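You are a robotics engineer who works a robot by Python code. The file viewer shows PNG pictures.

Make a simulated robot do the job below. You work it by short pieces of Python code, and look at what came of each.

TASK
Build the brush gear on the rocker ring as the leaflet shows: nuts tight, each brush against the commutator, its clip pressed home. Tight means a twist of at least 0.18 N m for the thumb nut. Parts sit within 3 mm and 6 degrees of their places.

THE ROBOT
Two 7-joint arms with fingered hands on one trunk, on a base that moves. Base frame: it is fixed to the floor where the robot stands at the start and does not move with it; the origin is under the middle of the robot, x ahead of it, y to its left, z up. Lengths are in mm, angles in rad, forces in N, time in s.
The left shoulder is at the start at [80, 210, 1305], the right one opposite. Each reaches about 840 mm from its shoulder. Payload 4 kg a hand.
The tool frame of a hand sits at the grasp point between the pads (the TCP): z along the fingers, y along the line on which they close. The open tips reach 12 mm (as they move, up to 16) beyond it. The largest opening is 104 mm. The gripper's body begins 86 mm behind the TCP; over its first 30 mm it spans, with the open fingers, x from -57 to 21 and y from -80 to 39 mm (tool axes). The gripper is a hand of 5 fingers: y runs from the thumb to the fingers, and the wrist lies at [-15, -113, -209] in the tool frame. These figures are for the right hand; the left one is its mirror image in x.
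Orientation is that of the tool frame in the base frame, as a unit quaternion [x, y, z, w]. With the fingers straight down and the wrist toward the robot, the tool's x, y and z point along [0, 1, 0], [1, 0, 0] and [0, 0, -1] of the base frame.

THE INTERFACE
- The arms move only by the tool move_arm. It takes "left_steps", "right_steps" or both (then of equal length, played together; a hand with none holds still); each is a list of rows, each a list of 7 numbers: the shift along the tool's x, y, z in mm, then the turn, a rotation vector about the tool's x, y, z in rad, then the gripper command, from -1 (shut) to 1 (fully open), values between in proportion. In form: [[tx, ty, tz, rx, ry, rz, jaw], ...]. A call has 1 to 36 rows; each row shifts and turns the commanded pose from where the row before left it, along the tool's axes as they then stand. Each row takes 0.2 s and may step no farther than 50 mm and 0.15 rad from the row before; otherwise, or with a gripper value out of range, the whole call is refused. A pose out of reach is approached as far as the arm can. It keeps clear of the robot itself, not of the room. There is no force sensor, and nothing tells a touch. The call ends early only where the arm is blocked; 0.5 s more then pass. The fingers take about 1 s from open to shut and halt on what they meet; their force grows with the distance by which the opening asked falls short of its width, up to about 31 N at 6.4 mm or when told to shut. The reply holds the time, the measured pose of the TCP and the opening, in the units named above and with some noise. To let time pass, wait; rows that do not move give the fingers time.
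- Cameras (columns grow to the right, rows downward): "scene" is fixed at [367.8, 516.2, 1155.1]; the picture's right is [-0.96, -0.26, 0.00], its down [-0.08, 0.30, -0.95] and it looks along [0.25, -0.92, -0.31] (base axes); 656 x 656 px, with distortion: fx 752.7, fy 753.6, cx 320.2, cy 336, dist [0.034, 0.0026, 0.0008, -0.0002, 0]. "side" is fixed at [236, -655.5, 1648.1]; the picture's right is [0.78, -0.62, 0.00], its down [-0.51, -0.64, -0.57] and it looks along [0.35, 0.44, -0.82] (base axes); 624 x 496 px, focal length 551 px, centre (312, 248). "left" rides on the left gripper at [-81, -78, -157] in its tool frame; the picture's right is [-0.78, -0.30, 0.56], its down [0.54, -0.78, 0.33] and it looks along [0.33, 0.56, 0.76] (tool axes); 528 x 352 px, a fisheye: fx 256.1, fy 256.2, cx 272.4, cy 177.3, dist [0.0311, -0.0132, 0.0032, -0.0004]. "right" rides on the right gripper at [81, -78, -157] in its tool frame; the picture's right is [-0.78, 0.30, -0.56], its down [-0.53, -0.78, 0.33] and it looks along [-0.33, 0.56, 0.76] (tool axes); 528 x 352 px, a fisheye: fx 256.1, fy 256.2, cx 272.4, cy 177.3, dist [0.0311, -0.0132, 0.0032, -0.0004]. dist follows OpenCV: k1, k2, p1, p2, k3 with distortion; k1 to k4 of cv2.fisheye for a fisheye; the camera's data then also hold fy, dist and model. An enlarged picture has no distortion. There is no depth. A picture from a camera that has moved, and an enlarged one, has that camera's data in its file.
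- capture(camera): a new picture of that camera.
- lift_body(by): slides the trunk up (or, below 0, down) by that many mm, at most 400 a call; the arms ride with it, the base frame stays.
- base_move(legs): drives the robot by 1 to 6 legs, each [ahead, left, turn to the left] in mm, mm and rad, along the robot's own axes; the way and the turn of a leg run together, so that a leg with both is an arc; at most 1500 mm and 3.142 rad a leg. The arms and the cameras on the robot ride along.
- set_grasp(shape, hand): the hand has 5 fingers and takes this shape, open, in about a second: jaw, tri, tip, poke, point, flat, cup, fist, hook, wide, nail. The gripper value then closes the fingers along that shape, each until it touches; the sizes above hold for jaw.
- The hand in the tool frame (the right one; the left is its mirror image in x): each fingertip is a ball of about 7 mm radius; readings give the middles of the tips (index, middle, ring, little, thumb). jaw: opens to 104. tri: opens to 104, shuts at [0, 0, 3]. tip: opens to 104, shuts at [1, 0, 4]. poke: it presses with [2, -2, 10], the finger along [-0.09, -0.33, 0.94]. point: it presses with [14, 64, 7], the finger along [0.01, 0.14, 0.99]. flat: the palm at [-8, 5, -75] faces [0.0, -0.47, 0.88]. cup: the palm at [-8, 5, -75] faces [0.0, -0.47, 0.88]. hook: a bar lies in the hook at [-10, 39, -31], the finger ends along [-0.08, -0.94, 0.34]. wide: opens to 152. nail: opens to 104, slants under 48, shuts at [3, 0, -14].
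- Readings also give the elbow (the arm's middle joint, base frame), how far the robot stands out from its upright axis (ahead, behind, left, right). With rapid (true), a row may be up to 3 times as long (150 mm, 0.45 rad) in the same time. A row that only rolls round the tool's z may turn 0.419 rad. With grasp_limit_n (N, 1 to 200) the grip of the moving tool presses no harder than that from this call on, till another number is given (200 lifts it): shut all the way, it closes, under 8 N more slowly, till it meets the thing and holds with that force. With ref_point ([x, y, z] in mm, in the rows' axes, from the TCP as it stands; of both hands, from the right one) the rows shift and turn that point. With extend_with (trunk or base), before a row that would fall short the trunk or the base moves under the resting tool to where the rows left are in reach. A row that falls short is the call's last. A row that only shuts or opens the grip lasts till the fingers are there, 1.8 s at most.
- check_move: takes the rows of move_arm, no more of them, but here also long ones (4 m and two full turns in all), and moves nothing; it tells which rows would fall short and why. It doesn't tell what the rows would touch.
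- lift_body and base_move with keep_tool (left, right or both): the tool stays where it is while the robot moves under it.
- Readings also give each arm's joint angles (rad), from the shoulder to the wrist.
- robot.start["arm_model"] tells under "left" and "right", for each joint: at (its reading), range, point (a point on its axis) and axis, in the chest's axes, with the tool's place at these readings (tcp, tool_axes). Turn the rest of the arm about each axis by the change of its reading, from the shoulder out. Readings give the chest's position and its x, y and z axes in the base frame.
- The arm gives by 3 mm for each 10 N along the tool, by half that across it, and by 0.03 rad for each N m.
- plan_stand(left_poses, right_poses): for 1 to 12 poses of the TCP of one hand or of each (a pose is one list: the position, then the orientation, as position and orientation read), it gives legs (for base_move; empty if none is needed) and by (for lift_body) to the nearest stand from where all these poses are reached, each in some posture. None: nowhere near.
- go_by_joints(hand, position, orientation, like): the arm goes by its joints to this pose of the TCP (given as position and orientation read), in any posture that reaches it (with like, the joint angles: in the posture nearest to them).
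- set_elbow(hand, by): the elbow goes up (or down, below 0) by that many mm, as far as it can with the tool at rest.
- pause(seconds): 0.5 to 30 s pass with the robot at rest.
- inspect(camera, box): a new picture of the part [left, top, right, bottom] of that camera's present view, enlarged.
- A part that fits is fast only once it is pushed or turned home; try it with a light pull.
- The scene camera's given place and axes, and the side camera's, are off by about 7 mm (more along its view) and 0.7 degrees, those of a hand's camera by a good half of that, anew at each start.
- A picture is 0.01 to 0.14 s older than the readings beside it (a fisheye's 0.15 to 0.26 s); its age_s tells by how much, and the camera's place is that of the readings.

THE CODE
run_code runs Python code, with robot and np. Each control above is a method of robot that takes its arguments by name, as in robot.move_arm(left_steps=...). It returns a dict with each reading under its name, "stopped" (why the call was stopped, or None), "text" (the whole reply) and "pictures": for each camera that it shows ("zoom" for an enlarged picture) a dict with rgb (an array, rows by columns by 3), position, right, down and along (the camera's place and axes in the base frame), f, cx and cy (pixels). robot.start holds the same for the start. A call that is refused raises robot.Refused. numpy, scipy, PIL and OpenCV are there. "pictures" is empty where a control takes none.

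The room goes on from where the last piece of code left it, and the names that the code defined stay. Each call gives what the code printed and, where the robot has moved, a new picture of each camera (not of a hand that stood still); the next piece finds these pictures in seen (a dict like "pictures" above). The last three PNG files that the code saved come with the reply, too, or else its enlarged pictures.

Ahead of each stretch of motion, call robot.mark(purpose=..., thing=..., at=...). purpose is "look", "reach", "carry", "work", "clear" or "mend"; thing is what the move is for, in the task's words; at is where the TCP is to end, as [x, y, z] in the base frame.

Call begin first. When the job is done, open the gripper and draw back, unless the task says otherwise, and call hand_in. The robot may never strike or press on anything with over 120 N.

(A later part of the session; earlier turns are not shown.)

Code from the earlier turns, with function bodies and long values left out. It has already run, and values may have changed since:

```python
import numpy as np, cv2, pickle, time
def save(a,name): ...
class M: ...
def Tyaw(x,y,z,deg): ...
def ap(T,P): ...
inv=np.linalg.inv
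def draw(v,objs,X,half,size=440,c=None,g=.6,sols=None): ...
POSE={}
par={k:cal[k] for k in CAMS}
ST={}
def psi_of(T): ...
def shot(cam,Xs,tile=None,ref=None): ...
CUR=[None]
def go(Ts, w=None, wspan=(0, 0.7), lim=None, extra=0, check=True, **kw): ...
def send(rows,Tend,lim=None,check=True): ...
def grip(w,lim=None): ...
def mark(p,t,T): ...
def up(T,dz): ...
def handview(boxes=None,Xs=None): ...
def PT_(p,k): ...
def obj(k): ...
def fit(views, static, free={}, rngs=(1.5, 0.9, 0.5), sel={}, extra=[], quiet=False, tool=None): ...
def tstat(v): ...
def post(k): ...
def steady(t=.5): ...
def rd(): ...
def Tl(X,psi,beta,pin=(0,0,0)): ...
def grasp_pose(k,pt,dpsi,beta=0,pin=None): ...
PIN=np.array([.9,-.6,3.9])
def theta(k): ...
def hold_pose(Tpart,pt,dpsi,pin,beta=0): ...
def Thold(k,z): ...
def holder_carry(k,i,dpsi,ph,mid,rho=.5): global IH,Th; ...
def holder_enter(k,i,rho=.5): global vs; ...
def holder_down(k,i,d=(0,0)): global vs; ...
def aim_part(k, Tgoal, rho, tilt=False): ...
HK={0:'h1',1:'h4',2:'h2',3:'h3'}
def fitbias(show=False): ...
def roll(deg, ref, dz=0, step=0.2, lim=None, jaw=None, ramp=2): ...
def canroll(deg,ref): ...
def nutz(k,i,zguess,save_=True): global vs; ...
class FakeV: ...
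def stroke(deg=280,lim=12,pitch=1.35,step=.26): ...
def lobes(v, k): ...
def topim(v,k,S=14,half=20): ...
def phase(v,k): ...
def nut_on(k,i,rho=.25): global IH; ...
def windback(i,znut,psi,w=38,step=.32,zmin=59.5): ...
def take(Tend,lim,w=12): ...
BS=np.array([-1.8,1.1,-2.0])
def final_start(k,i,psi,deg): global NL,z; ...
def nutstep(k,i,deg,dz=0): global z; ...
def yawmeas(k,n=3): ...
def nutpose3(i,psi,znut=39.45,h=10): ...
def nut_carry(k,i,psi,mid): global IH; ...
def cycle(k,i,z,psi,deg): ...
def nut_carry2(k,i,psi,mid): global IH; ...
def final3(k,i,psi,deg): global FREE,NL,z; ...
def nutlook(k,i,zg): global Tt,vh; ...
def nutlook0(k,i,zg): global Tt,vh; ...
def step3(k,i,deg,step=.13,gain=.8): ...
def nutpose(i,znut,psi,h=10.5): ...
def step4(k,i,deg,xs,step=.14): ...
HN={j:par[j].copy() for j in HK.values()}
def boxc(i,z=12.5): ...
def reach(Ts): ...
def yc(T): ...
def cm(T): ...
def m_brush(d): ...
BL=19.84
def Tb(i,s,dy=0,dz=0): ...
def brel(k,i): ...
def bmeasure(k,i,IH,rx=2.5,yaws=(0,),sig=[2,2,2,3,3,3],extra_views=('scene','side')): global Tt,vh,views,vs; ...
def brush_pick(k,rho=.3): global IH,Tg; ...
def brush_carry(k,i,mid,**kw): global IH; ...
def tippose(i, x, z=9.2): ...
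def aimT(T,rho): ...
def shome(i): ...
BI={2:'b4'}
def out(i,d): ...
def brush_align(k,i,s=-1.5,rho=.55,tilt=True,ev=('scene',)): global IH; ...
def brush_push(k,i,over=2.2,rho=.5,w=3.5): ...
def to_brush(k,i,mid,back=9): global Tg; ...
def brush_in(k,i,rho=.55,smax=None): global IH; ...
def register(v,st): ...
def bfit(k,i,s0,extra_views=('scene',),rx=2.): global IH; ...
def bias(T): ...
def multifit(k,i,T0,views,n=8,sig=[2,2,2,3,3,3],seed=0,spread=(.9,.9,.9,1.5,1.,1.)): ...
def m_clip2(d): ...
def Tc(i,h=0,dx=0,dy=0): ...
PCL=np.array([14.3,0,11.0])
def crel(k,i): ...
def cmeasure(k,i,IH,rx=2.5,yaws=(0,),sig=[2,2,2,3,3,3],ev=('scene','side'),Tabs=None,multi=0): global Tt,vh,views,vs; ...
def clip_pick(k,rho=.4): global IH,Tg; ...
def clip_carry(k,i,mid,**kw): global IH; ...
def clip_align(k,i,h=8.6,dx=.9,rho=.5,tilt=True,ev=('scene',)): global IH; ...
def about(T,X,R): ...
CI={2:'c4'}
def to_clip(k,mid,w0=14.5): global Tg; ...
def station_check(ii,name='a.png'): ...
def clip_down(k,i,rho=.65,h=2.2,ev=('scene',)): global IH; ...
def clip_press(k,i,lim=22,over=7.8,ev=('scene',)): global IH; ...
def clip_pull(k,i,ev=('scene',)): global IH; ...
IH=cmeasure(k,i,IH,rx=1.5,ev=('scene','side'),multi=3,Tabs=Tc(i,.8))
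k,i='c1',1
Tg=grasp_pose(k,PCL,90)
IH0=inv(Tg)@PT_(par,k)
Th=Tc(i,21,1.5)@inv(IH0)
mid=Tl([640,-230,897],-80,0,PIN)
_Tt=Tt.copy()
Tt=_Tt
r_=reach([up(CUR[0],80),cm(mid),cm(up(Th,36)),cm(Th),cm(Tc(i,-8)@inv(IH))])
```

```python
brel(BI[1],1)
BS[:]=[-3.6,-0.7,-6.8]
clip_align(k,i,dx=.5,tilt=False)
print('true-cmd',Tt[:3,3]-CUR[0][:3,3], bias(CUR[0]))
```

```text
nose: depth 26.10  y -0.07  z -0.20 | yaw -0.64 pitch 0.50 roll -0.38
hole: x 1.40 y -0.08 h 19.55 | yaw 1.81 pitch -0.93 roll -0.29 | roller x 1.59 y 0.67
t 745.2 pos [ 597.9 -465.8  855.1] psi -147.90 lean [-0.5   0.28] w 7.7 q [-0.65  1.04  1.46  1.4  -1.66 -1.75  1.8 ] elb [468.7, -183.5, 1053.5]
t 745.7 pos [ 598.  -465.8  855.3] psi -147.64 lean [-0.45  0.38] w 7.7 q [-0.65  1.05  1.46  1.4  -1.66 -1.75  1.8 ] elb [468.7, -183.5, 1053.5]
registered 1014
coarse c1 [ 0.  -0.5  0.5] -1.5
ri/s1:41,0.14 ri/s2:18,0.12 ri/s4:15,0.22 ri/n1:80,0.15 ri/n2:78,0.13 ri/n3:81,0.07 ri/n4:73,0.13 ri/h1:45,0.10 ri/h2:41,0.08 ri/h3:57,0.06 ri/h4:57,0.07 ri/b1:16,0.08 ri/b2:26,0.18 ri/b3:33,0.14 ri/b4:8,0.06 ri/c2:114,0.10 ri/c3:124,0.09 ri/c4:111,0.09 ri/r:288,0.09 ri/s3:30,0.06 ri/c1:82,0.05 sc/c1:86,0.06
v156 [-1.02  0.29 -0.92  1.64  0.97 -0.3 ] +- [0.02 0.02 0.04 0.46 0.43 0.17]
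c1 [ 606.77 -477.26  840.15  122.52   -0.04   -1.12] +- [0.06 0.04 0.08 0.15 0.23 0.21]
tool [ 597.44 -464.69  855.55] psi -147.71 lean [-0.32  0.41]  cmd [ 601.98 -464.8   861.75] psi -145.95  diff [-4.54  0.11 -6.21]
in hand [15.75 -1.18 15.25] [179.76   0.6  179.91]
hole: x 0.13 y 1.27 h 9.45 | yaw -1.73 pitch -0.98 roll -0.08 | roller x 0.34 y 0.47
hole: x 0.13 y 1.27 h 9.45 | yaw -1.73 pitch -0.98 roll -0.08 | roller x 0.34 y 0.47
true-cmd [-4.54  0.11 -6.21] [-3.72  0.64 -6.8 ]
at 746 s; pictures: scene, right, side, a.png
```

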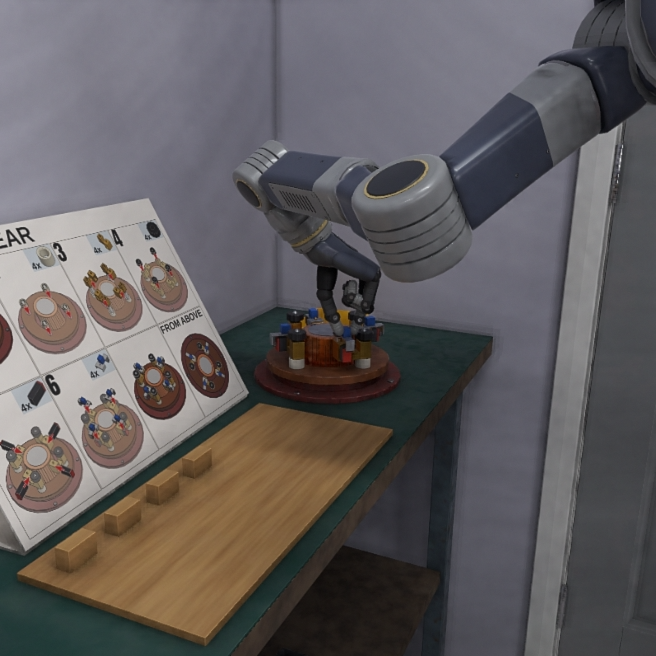

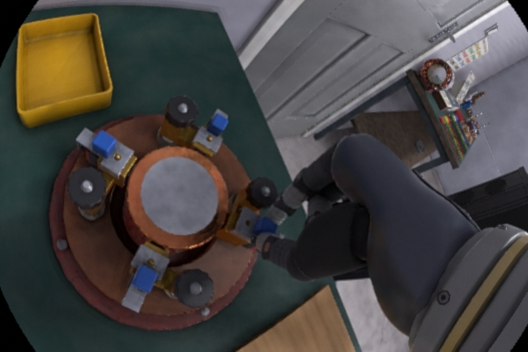

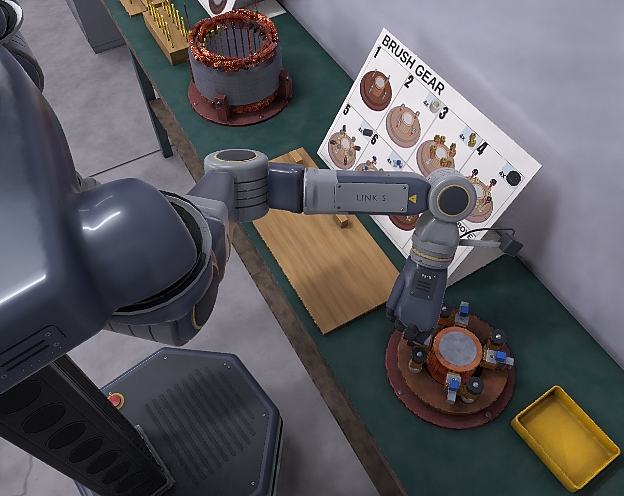

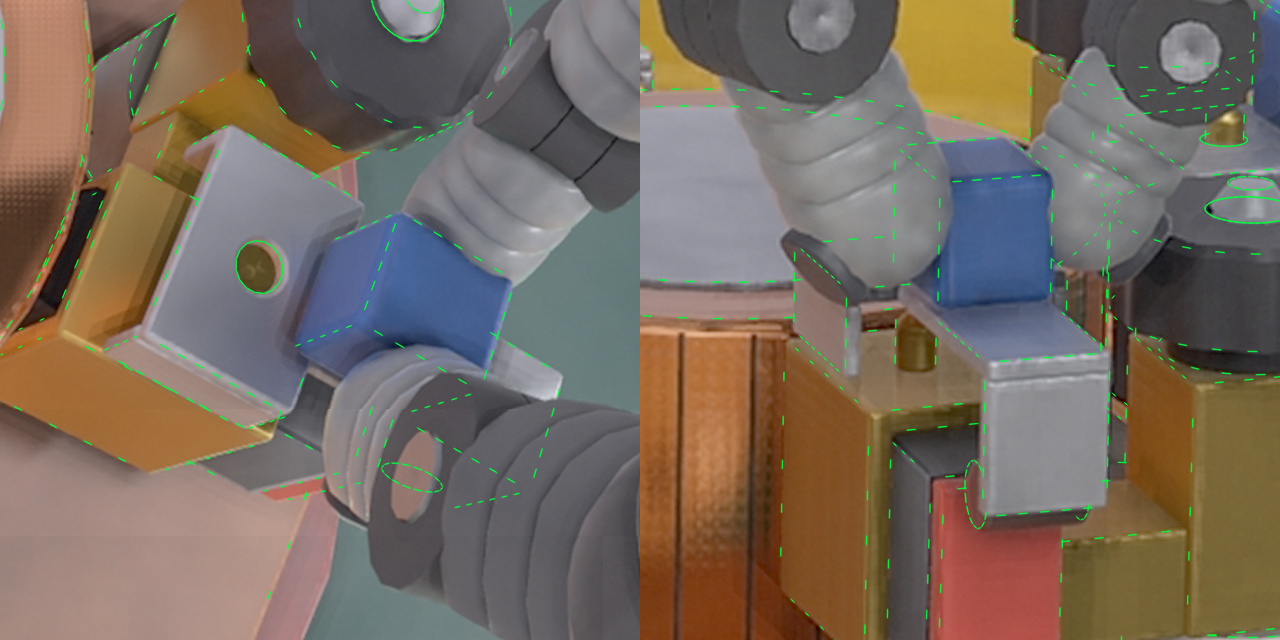

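```python
BS[:]=[-3.9,-0.9,-6.6]
clip_align(k,i,h=8.0,dx=.2,rho=.65,tilt=False)
print('true-cmd',Tt[:3,3]-CUR[0][:3,3], bias(CUR[0]))
```

```text
hole: x 0.13 y 1.27 h 9.45 | yaw -1.73 pitch -0.98 roll -0.08 | roller x 0.34 y 0.47
t 746.7 pos [ 597.3 -464.3  853.2] psi -146.20 lean [-0.4   0.22] w 7.7 q [-0.66  1.04  1.46  1.4  -1.66 -1.75  1.78] elb [467.9, -183.5, 1053.7]
t 747.2 pos [ 598.2 -465.1  853.4] psi -146.20 lean [-0.4   0.22] w 7.7 q [-0.66  1.04  1.46  1.4  -1.66 -1.75  1.78] elb [467.9, -183.5, 1053.7]
registered 998
coarse c1 [0. 0. 0.] 0
ri/s1:44,0.15 ri/s2:17,0.19 ri/s4:16,0.16 ri/n1:79,0.15 ri/n2:79,0.13 ri/n3:80,0.06 ri/n4:70,0.13 ri/h1:48,0.10 ri/h2:44,0.06 ri/h3:57,0.05 ri/h4:53,0.08 ri/b1:14,0.10 ri/b2:26,0.11 ri/b3:31,0.10 ri/b4:7,0.08 ri/c2:124,0.09 ri/c3:125,0.09 ri/c4:110,0.10 ri/r:285,0.08 ri/s3:31,0.07 ri/c1:82,0.07 sc/c1:96,0.09
v157 [ 0.29  0.97  0.89  0.78 -0.83 -0.88] +- [0.02 0.02 0.04 0.45 0.41 0.17]
c1 [ 607.92 -476.22  838.21  123.96    0.1    -0.82] +- [0.06 0.04 0.08 0.15 0.22 0.2 ]
tool [ 598.28 -463.9   853.72] psi -146.20 lean [-0.36  0.35]  cmd [ 602.43 -464.45  860.44] psi -144.22  diff [-4.15  0.55 -6.72]
in hand [15.73 -1.19 15.37] [179.84   0.33 180.  ]
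hole: x 0.35 y -0.27 h 7.51 | yaw -0.29 pitch -0.68 roll 0.06 | roller x 0.50 y -0.39
hole: x 0.35 y -0.27 h 7.51 | yaw -0.29 pitch -0.68 roll 0.06 | roller x 0.50 y -0.39
true-cmd [-4.15  0.55 -6.72] [-4.02  0.43 -6.6 ]
at 747 s; pictures: scene, side, a.png
```

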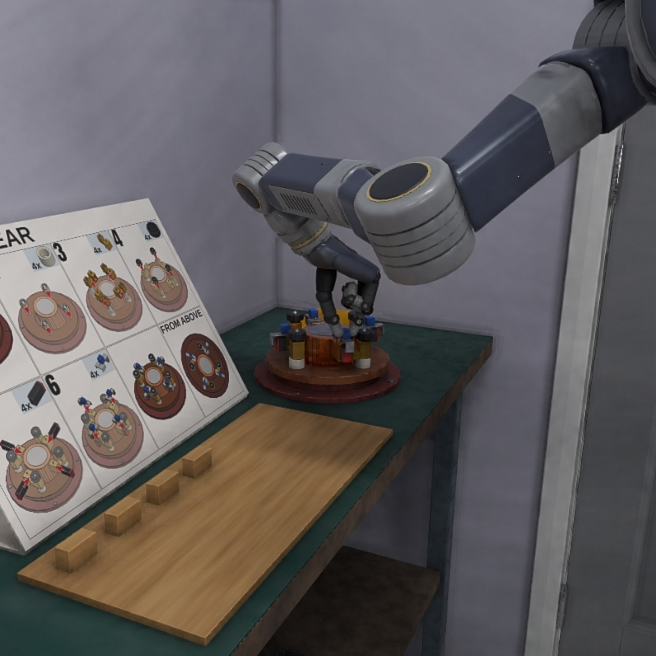

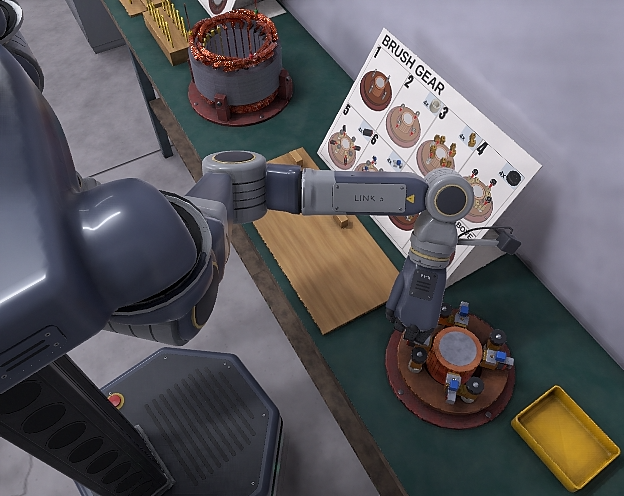

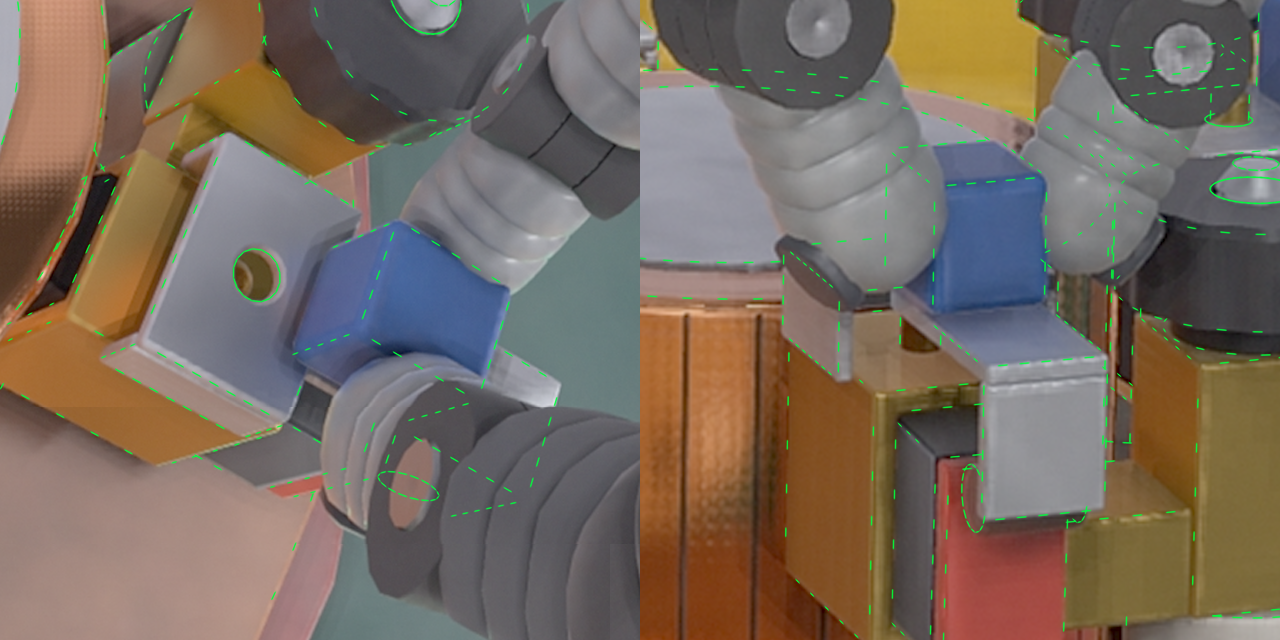

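```python
T=aim_part(k,Tc(i,0,-.1),.65)
go([up(T,6.6),up(T,2.2)],vmax=1.6,acc=1.,blend=.2,v_start=.6,v_end=.8); steady(); rd()
IH=cmeasure(k,i,IH,rx=1.5,ev=('scene',),multi=3); print(ST['right_fingertips'],'give z %.1f'%(Tt[2,3]-CUR[0][2,3]-BS[2]))
print('true-cmd',Tt[:3,3]-CUR[0][:3,3], bias(CUR[0]))
```

```text
t 748.5 pos [ 597.8 -464.9  846.7] psi -145.79 lean [-0.4   0.21] w 7.7 q [-0.66  1.02  1.47  1.39 -1.65 -1.73  1.79] elb [466.9, -183.6, 1045.5]
t 749.0 pos [ 597.9 -465.   846.7] psi -145.69 lean [-0.51  0.27] w 7.7 q [-0.66  1.02  1.47  1.39 -1.65 -1.73  1.79] elb [466.9, -183.6, 1045.5]
   read-cmd [-4.43 -0.   -8.39] [ 0.16  0.4  -1.76]
registered 970
coarse c1 [0.  0.  0.5] 0
ri/s1:44,0.16 ri/s2:16,0.17 ri/s4:16,0.20 ri/n1:80,0.16 ri/n2:80,0.13 ri/n3:79,0.07 ri/n4:55,0.14 ri/h1:47,0.11 ri/h2:43,0.05 ri/h3:58,0.05 ri/h4:58,0.06 ri/b1:9,0.12 ri/b2:24,0.18 ri/b3:32,0.14 ri/c2:125,0.09 ri/c3:125,0.09 ri/c4:107,0.09 ri/r:281,0.08 ri/s3:29,0.08 ri/c1:77,0.05 sc/c1:93,0.06
v158 [-0.5  -0.62  0.05  0.39 -0.38 -0.02] +- [0.02 0.02 0.04 0.46 0.41 0.18]
c1 [ 608.21 -476.79  831.62  124.49    0.23   -1.01] +- [0.06 0.04 0.08 0.14 0.21 0.19]
tool [ 598.43 -464.44  847.01] psi -145.69 lean [-0.44  0.38]  cmd [ 602.33 -465.    855.09] psi -143.93  diff [-3.9   0.55 -8.08]
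143 [ 608.22 -476.8   831.62  124.34    0.53   -1.05] [67. 76.]
142 [ 608.2  -476.79  831.61  124.48    0.15   -1.04] [68. 74.]
122 [ 608.63 -476.82  832.1   125.21    0.96   -0.12] [63. 59.]
in hand [15.87 -1.16 15.23] [ 179.98    0.48 -179.62]
hole: x -0.32 y -0.19 h 0.92 | yaw 0.08 pitch -0.90 roll 0.50 | roller x -0.12 y -0.04
[[1.0, 9.2, 4.7], [-9.5, -2.6, -58.7], [-25.3, -3.3, -65.5], [-36.6, -6.1, -69.6], [1.1, -11.9, 2.8]] give z -1.5
true-cmd [-3.9   0.55 -8.08] [-4.03  0.43 -6.6 ]
at 749 s; pictures: scene, right, side, a.png
```

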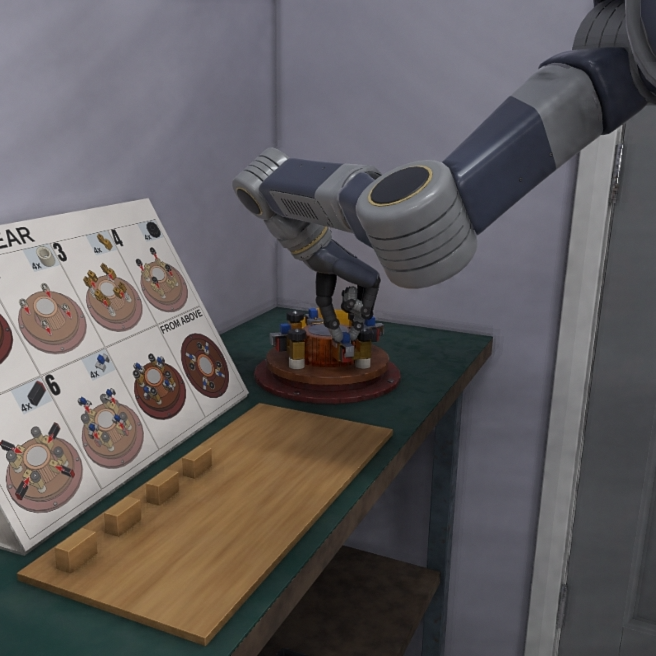

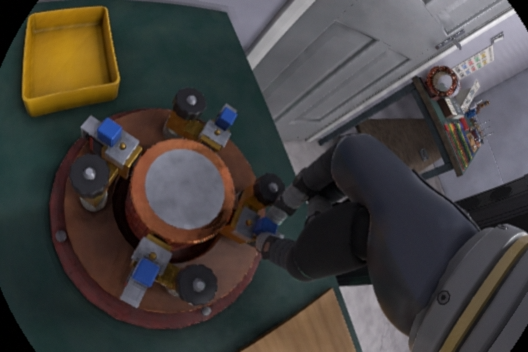

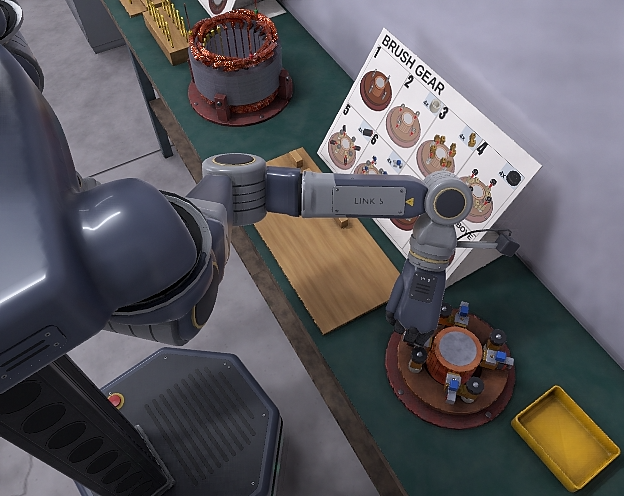

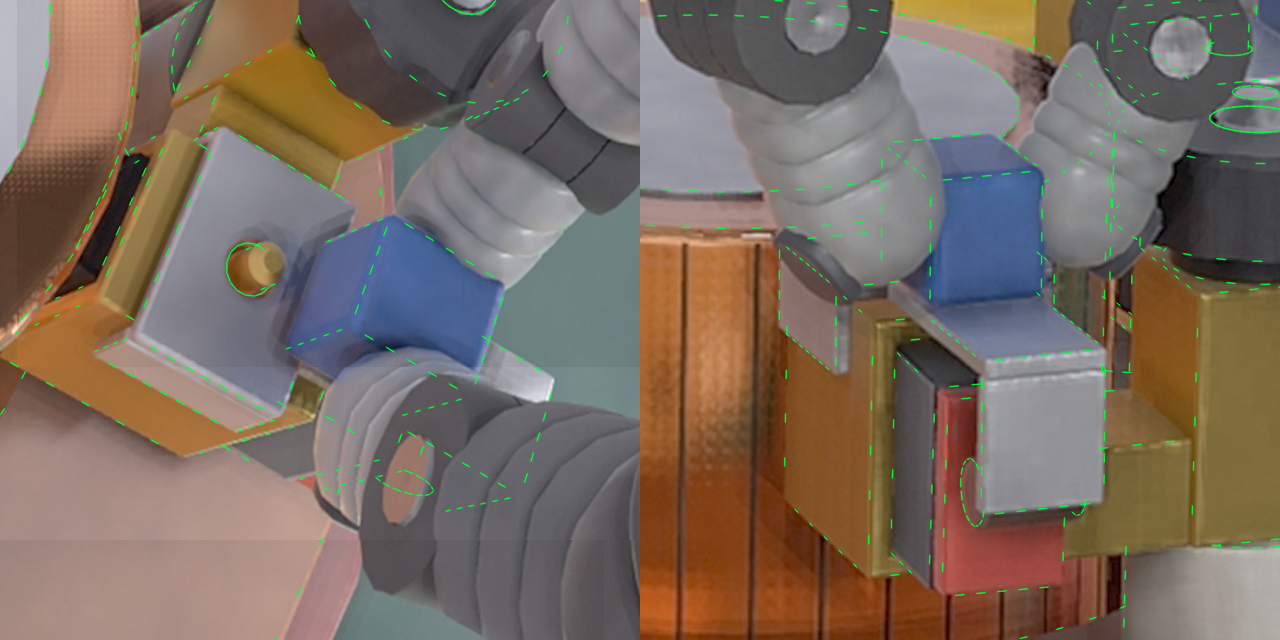

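```python
clip_press(k,i,over=7.2)
```

```text
hole: x -0.32 y -0.19 h 0.92 | yaw 0.08 pitch -0.90 roll 0.50 | roller x -0.12 y -0.04
t 749.6 pos [ 597.6 -465.1  846.8] psi -145.79 lean [-0.51  0.27] w 6.5 q [-0.66  1.02  1.47  1.39 -1.65 -1.74  1.79] elb [466.9, -183.6, 1045.5]
tips [[1.0, 9.2, 4.7], [-9.5, -2.6, -58.7], [-25.6, -3.9, -65.0], [-36.6, -6.1, -69.6], [-0.2, -10.7, 1.5]]
t 750.9 pos [ 598.8 -463.5  844.6] psi -145.69 lean [-0.31 -0.1 ] w 6.2 q [-0.67  1.03  1.49  1.38 -1.66 -1.72  1.8 ] elb [466.2, -180.7, 1052.5]
t 751.4 pos [ 598.8 -463.5  844.6] psi -145.69 lean [-0.31 -0.1 ] w 6.2 q [-0.67  1.03  1.49  1.38 -1.66 -1.72  1.8 ] elb [466.2, -180.7, 1052.5]
   read-cmd [-3.53  1.5  -1.49] [-0.2   0.2  -1.76]
registered 963
coarse c1 [-0.5  0.   1.5] 0
ri/s1:44,0.16 ri/s2:17,0.22 ri/s4:17,0.11 ri/n1:80,0.16 ri/n2:79,0.13 ri/n3:79,0.06 ri/n4:54,0.11 ri/h1:47,0.12 ri/h2:42,0.06 ri/h3:56,0.07 ri/h4:59,0.08 ri/b1:9,0.08 ri/b2:25,0.18 ri/b3:32,0.10 ri/c2:124,0.10 ri/c3:124,0.09 ri/c4:108,0.10 ri/r:282,0.09 ri/s3:28,0.10 ri/c1:79,0.06 sc/c1:88,0.07
v159 [ 0.7   1.18  0.23  3.4  -1.77 -0.53] +- [0.02 0.02 0.05 0.45 0.41 0.18]
c1 [ 607.8  -476.6   831.23  126.02    0.94   -0.16] +- [0.06 0.04 0.08 0.15 0.22 0.2 ]
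tool [ 598.49 -464.1   845.09] psi -145.67 lean [-0.33 -0.02]  cmd [ 602.33 -465.    846.09] psi -143.93  diff [-3.84  0.9  -1.  ]
136 [ 607.76 -476.59  831.19  126.05    0.86   -0.21] [66. 70.]
135 [ 607.81 -476.61  831.22  126.06    0.98   -0.16] [66. 69.]
123 [ 608.13 -476.62  831.61  126.72    2.13    0.49] [64. 59.]
in hand [15.59 -0.68 13.85] [ 178.28    0.03 -179.42]
hole: x 0.11 y 0.07 h 0.49 | yaw 1.80 pitch -0.07 roll 0.83 | roller x 0.10 y 1.06
[[1.0, 9.2, 4.7], [-9.5, -2.6, -58.7], [-24.7, -5.0, -66.4], [-36.6, -6.1, -69.6], [-0.2, -10.7, 1.5]] give z 5.6
at 751 s; pictures: scene, side, a.png
```

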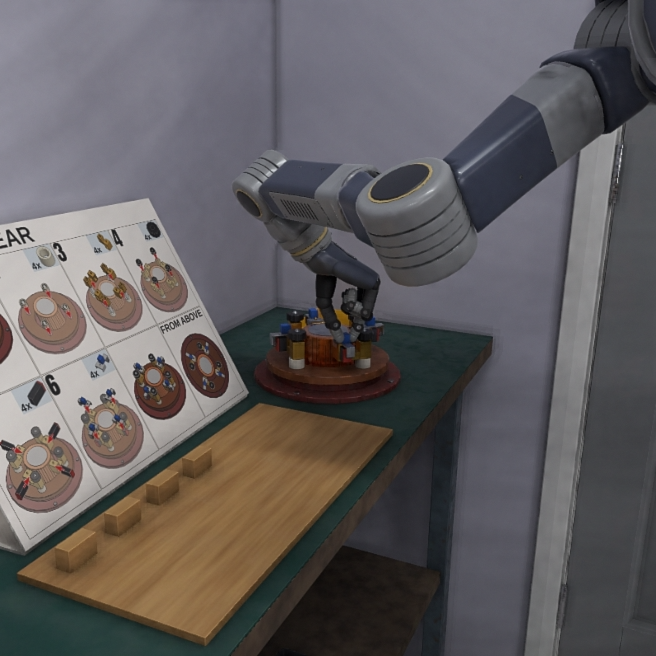

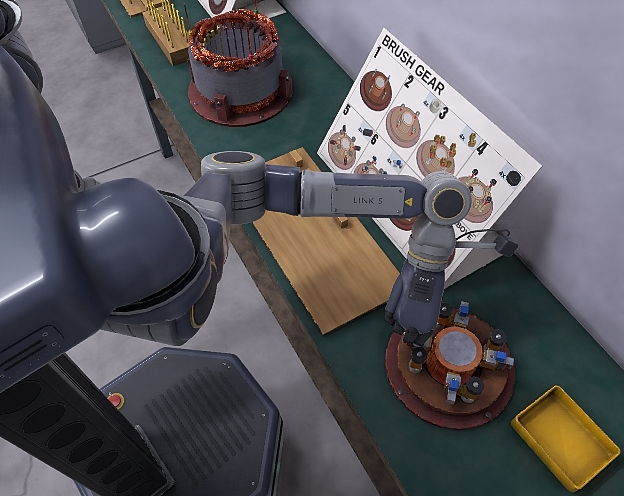

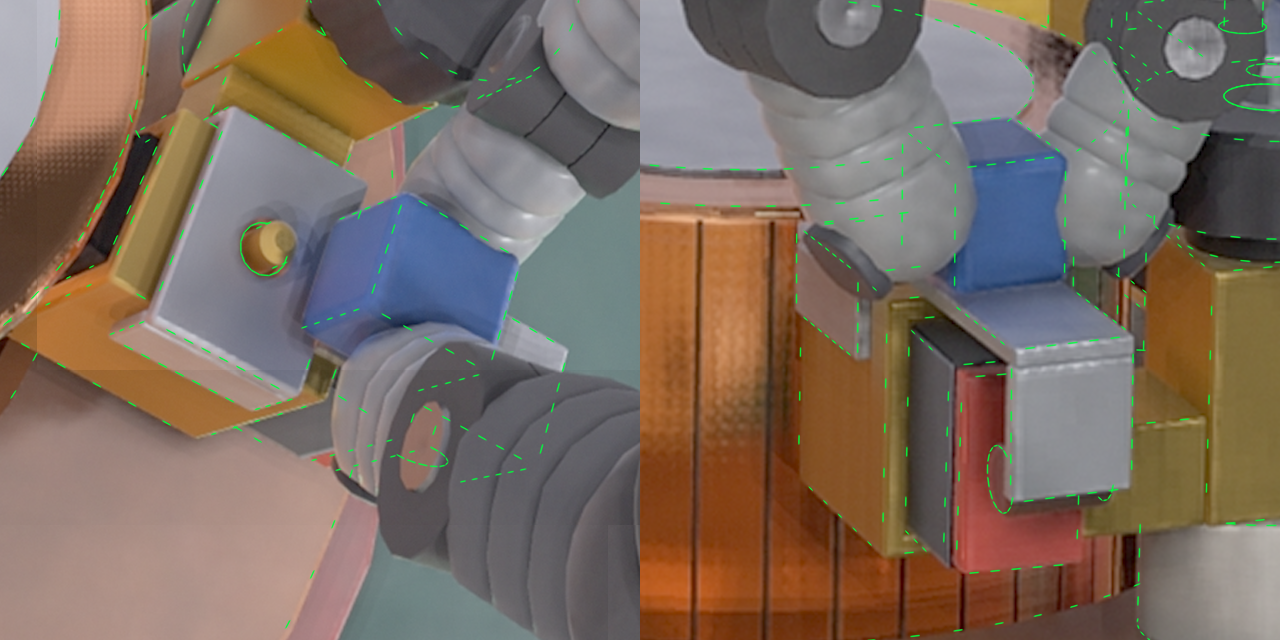

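```python
clip_pull(k,i)
```

```text
t 752.7 pos [ 597.7 -464.1  846.2] psi -145.69 lean [-0.1   0.31] w 6.0 q [-0.67  1.03  1.49  1.4  -1.65 -1.72  1.79] elb [465.5, -181.2, 1049.5]
t 753.2 pos [ 597.6 -464.1  846.2] psi -145.69 lean [-0.25  0.26] w 6.0 q [-0.67  1.03  1.49  1.4  -1.65 -1.72  1.79] elb [465.5, -181.2, 1049.5]
   read-cmd [-4.73  0.9  -9.19] [ 0.16  0.14 -1.76]
registered 982
coarse c1 [0. 0. 0.] 0
ri/s1:44,0.17 ri/s2:12,0.17 ri/s4:16,0.18 ri/n1:81,0.17 ri/n2:80,0.12 ri/n3:81,0.06 ri/n4:58,0.13 ri/h1:48,0.10 ri/h2:42,0.05 ri/h3:57,0.05 ri/h4:59,0.10 ri/b1:10,0.11 ri/b2:24,0.15 ri/b3:32,0.12 ri/b4:7,0.08 ri/c2:124,0.09 ri/c3:124,0.09 ri/c4:108,0.10 ri/r:283,0.09 ri/s3:28,0.09 ri/c1:79,0.05 sc/c1:84,0.05
v160 [-0.09  0.61 -0.87  2.42 -1.5  -0.23] +- [0.02 0.02 0.05 0.46 0.41 0.18]
c1 [ 607.72 -476.55  831.31  126.31    0.56   -0.39] +- [0.06 0.04 0.08 0.14 0.23 0.2 ]
tool [ 598.04 -464.32  846.44] psi -145.65 lean [-0.08  0.35]  cmd [ 602.33 -465.    855.39] psi -143.93  diff [-4.29  0.68 -8.95]
134 [ 607.73 -476.56  831.31  126.3     0.61   -0.39] [67. 67.]
130 [ 607.8  -476.57  831.35  126.2     1.23   -0.37] [65. 66.]
112 [ 608.11 -476.53  831.74  126.99    2.3     0.29] [59. 54.]
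in hand [15.66 -1.06 15.04] [ 178.05    0.07 -179.25]
hole: x 0.16 y 0.07 h 0.61 | yaw 2.05 pitch -0.25 roll 0.58 | roller x 0.19 y 1.13
pull mm 2.3
at 753 s; pictures: scene, side, a.png
```

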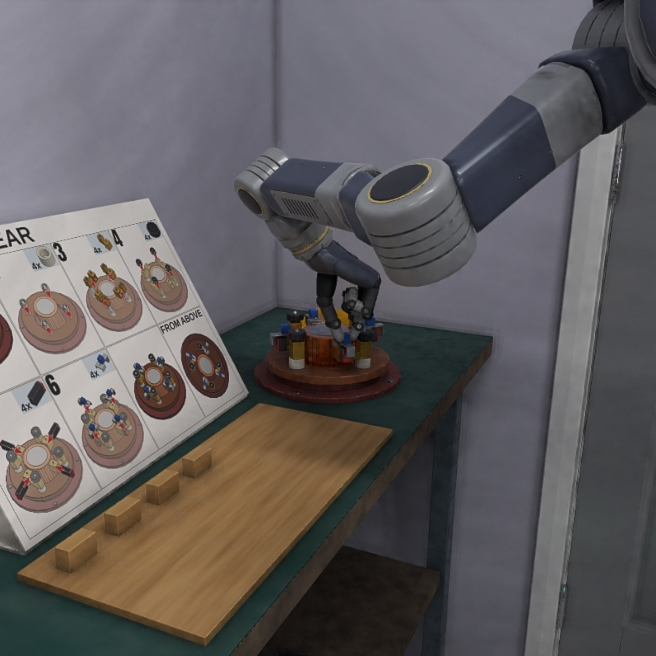

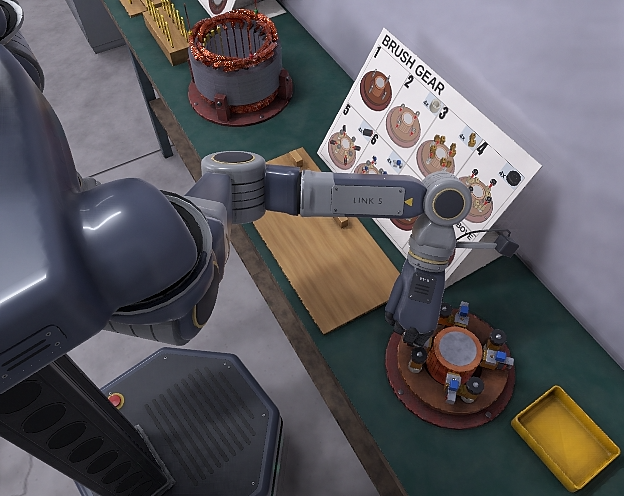

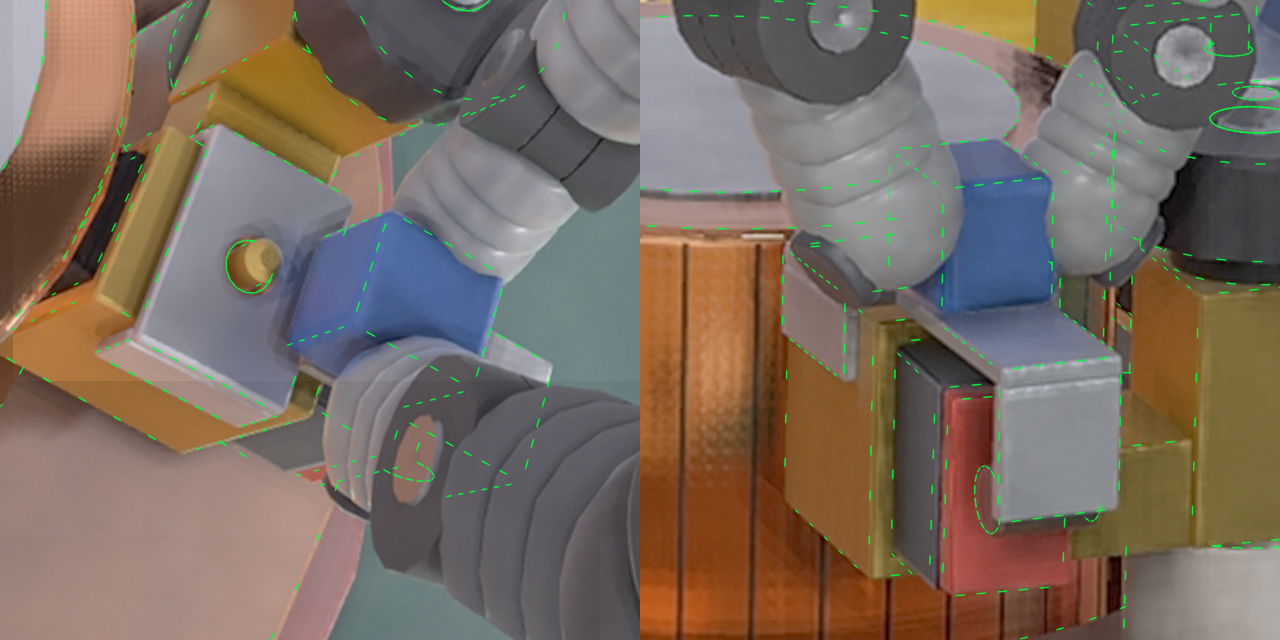

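```python
CI[i]=k
_Tt=Tt.copy()
R_=Tyaw(*par['r'])
noses=[ap(PT_(par,BI[j]),[-BL,0,18]) for j in range(4)]
Xs=noses+[ap(Tc(j),[0,0,0]) for j in range(4)]+[ap(Tc(j),[25,0,-5]) for j in range(4)]+[post(j)+[0,0,45] for j in range(4)]+[ap(R_,[85*np.cos(a),85*np.sin(a),0]) for a in np.arange(6)*np.pi/3]+[ap(R_,[0,0,39])]
vh=handview(Xs=Xs); register(vh,list(POSE))
vs=shot('scene',Xs[:16]); vd=shot('side',Xs[:16])
fr={}
for j in range(4):
    fr[HK[j]]=[.2,.2,.1,1.5,.2,.2]; fr[BI[j]]=[1,1,.4,1.5,1,1]; fr[CI[j]]=[1,1,1,2,1.5,1.5]
fit([vh,vs,vd],[j for j in POSE if j not in fr],fr,rngs=(1.,.6,.4),quiet=True)
for j in range(4):
    print('station',j,'holder yaw off %.2f'%((par[HK[j]][3]-HN[HK[j]][3]+180)%360-180),'brush nose radius %.2f'%np.linalg.norm(ap(PT_(par,BI[j]),[-BL,0,10])[:2]-par['r'][:2]))
    brel(BI[j],j); crel(CI[j],j)
for n in ['n1','n4','n3','n2']: print(n,phase(vh,n))
save(np.vstack([np.hstack([draw(v,[],noses[j],16,375) for j in range(4)]) for v in (vh,vs,vd)]),'a.png')
```

```text
registered 1052
station 0 holder yaw off -2.06 brush nose radius 39.99
nose: depth 25.79  y 0.66  z 0.40 | yaw -1.33 pitch 0.99 roll -0.62
hole: x -0.03 y -0.03 h 0.78 | yaw -0.61 pitch -0.12 roll -0.37 | roller x -0.01 y -0.39
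station 1 holder yaw off -1.30 brush nose radius 40.05
nose: depth 26.15  y 0.81  z -0.13 | yaw -1.44 pitch 0.28 roll 0.01
hole: x 0.04 y -0.03 h 0.68 | yaw 1.81 pitch -0.35 roll 0.56 | roller x 0.10 y 0.91
station 2 holder yaw off -0.34 brush nose radius 41.14
nose: depth 25.67  y 1.12  z -0.23 | yaw -0.55 pitch 0.73 roll -2.00
hole: x -0.09 y 0.05 h 0.71 | yaw 1.08 pitch -0.21 roll 0.11 | roller x -0.04 y 0.57
station 3 holder yaw off -2.02 brush nose radius 40.05
nose: depth 25.79  y 0.20  z 0.17 | yaw 0.11 pitch 0.48 roll -0.48
hole: x -0.08 y -0.08 h 0.81 | yaw 1.14 pitch -0.34 roll -0.29 | roller x -0.00 y 0.37
n1 (16.724104890457866, 0.34, 241)
n4 (21.7913235262578, 0.33, 92)
n3 (23.395564342486242, 0.29, 346)
n2 (16.219422622494783, 0.3, 210)
at 753 s; pictures: a.png
```

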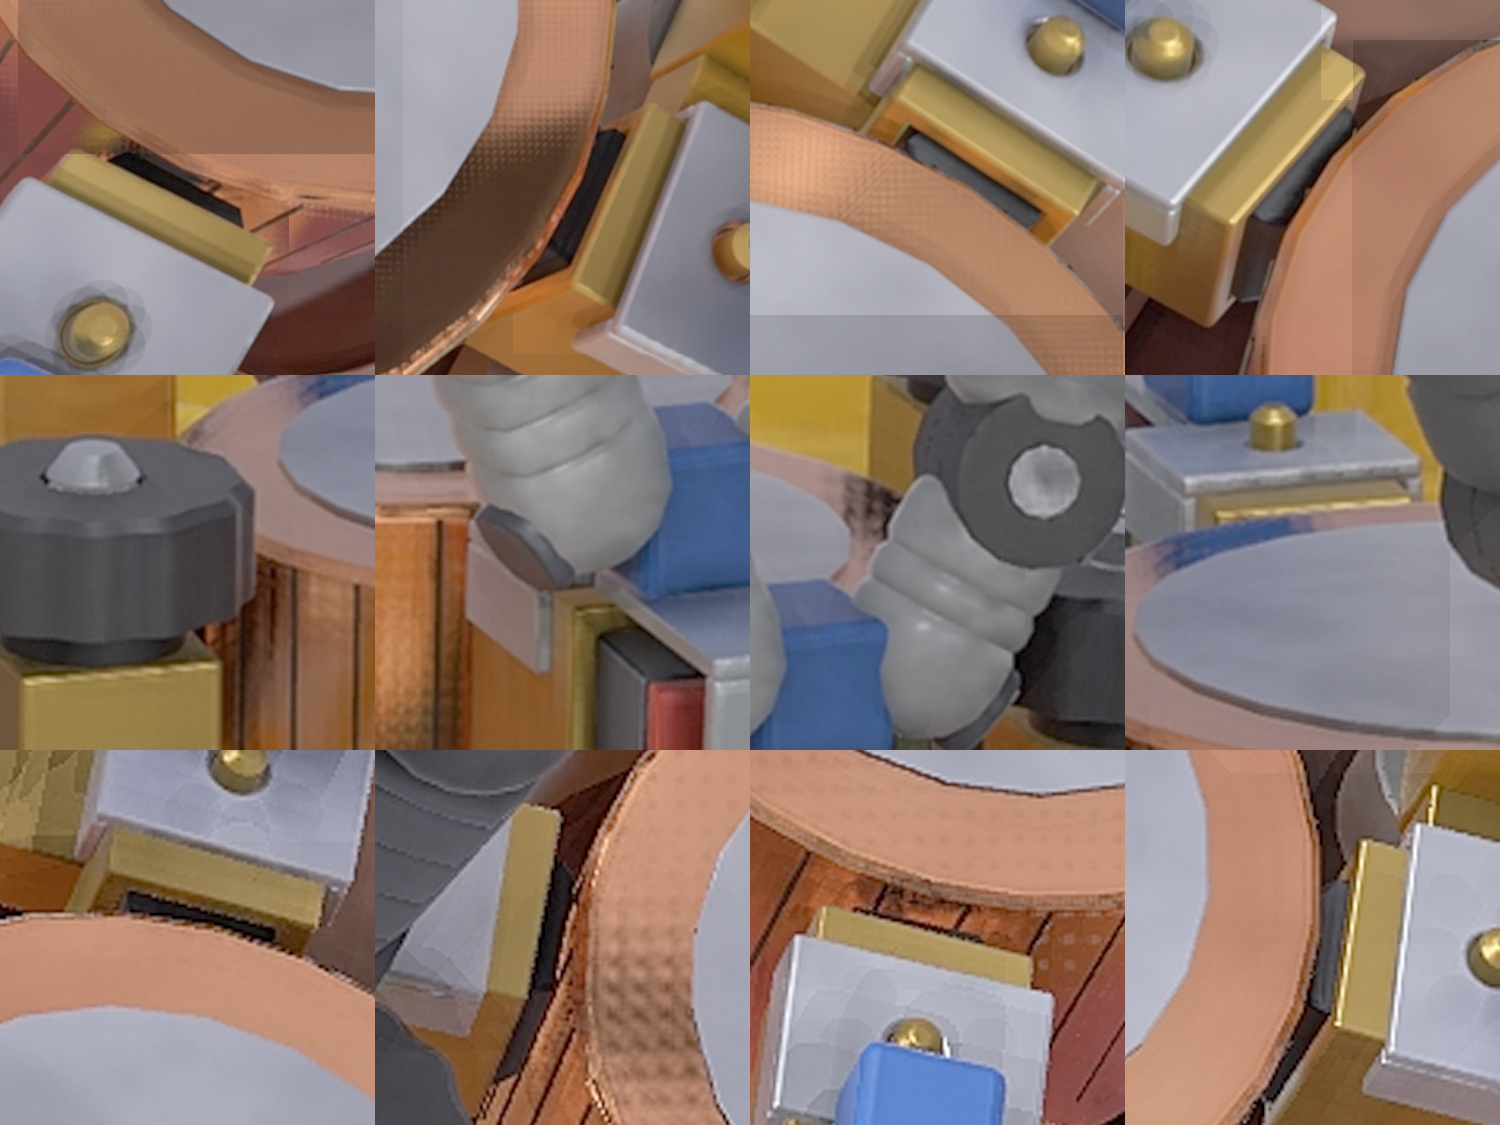

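```python
Tt=_Tt
cands={n:v for n,v in globals().items() if isinstance(v,dict) and 'te' in v}
for n,v in cands.items(): print(n,{a:round(float(b),2) for a,b in v.items()})
for n,v in globals().copy().items():
    if isinstance(v,dict):
        for a,b in list(v.items()):
            if isinstance(b,dict) and 'te' in b: print(n,a,{x:round(float(y),2) for x,y in b.items()})
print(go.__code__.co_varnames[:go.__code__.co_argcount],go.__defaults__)
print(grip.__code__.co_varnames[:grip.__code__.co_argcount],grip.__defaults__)
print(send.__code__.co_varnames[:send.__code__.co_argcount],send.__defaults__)
```

```text
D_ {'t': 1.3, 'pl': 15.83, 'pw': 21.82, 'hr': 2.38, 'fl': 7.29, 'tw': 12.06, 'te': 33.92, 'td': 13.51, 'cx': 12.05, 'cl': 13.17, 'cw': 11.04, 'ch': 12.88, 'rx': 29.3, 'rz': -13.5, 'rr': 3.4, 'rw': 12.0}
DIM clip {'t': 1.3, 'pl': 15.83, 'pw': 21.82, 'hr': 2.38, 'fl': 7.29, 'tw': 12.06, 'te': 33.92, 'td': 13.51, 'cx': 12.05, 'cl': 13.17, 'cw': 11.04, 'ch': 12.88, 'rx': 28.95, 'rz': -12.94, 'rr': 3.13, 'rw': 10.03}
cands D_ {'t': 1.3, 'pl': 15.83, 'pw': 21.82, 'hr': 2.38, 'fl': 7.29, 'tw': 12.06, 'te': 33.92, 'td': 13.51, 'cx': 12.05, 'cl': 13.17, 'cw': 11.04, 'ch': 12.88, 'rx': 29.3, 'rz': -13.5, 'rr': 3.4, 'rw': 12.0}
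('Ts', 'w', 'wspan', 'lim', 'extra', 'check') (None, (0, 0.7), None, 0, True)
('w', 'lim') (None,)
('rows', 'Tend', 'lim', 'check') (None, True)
at 753 s; pictures: none, as the robot has not moved
```

```python
def tailpose(i,gap,z=-2.0): return hold_pose(Tc(i,.7),[33.92+gap,0,z],90,[.6,-.8,3.6])
BS[:]=[-3.6,-1.1,-6.6]
Tn=tailpose(2,11.5); print(np.round(Tn[:3,3],1),psi_of(Tn))
way=[up(CUR[0],18),up(CUR[0],38),cm(up(Tn,46)),cm(Tn)]
r_=reach(way+[cm(tailpose(2,0))]); print(r_)
assert 'every row is in reach' in r_
mark('clear','clip',up(CUR[0],25))
grip(14.5,10)
mark('mend','brush',tailpose(2,5.8))
go(way,w=1.5,wspan=(.3,.7),vmax=24,blend=14,v_start=3,acc=6); steady(); rd()
def tailcheck(i):
    global vh,vs,vd,Tt
    R_=Tyaw(*par['r'])
    noses=[ap(PT_(par,BI[j]),[-BL,0,18]) for j in range(4)]
    Xs=noses+[ap(Tc(j),[0,0,0]) for j in range(4)]+[ap(Tc(j),[25,0,-5]) for j in range(4)]+[post(j)+[0,0,45] for j in range(4)]+[ap(R_,[85*np.cos(a),85*np.sin(a),0]) for a in np.arange(6)*np.pi/3]+[ap(R_,[0,0,39])]
    vh=handview(Xs=Xs); mv=[HK[i],BI[i],CI[i]]; register(vh,[j for j in POSE if j not in mv])
    vs=shot('scene',Xs[:16]); vd=shot('side',Xs[:16])
    # coarse search of the station's turn about its post
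    p0={j:par[j].copy() for j in mv}; P0={j:PT_(par,j) for j in mv}; best=None
    fr={HK[i]:[.2,.2,.1,1.5,.2,.2],BI[i]:[1,1,.4,1.5,1,1],CI[i]:[1,1,1,2,1.5,1.5]}
    fit([vh,vs,vd],[j for j in POSE if j not in fr],fr,rngs=(1.3,1.,.6,.4),quiet=True); Tt=tstat(vh)
    print('station',i,'holder yaw off %.2f'%((par[HK[i]][3]-HN[HK[i]][3]+180)%360-180),'brush nose radius %.2f'%np.linalg.norm(ap(PT_(par,BI[i]),[-BL,0,10])[:2]-par['r'][:2]))
    brel(BI[i],i); crel(CI[i],i)
    F=np.array(ST['right_fingertips']); print('tips in clip frame',[np.round(ap(inv(Tc(i,.7))@Tt,F[j]),1) for j in (0,4)])
    print('push back %.1f mm'%((Tt[:3,3]-CUR[0][:3,3]-bias(CUR[0]))@PT_(par,HK[i])[:3,0]))
    al=[obj(j) for j in POSE]
    save(np.hstack([draw(v,al,ap(Tc(i),[15,0,-3]),34,500) for v in (vh,vs,vd)]),'a.png')
tailcheck(2)
for n in ['n1','n4','n3','n2']: print(n,phase(vh,n))
```

```text
[ 558.1 -580.2  832.9] -54.53252554606013
every row is in reach
t 754.3 pos [ 597.4 -463.9  846.7] psi -145.69 lean [-0.1   0.31] w 15.0 q [-0.67  1.03  1.49  1.4  -1.65 -1.72  1.79] elb [465.1, -182.6, 1049.3]
tips [[0.6, 12.2, 3.6], [-9.5, -2.6, -58.7], [-24.7, -5.0, -66.4], [-36.6, -6.1, -69.6], [0.9, -14.8, 3.0]]
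t 758.4 pos [ 557.3 -580.4  831.5] psi -54.83 lean [-0.11 -0.03] w 0.0 q [-0.78  0.56  1.76  1.98 -0.43 -1.19 -0.22] elb [377.6, -227.3, 953.2]
t 759.1 pos [ 557.  -580.5  831.2] psi -54.83 lean [-0.11 -0.03] w 0.0 q [-0.78  0.55  1.76  1.98 -0.43 -1.19 -0.22] elb [377.6, -227.3, 953.2]
   read-cmd [-7.83  0.79 -8.31] [-0.04  0.11 -1.9 ]
registered 932
tool [ 557.91 -580.53  832.23] psi -54.89 lean [-0.23  0.06]  cmd [ 564.83 -581.29  839.51] psi -52.93  diff [-6.91  0.76 -7.27]
station 2 holder yaw off -0.24 brush nose radius 41.10
nose: depth 25.66  y 0.79  z -0.38 | yaw 0.13 pitch 0.48 roll -2.14
hole: x -0.04 y 0.04 h 0.76 | yaw 1.21 pitch -0.04 roll 0.37 | roller x -0.04 y 0.67
tips in clip frame [array([44.4,  3.9, -3.4]), array([47.6, -7.1, -3.1])]
push back 0.3 mm
n1 (16.790382035004292, 0.28, 360)
n4 (19.482430126301523, 0.3, 360)
n3 (24.392941034978044, 0.25, 360)
n2 (16.053454994731382, 0.24, 351)
at 768 s; pictures: scene, right, side, a.png
```

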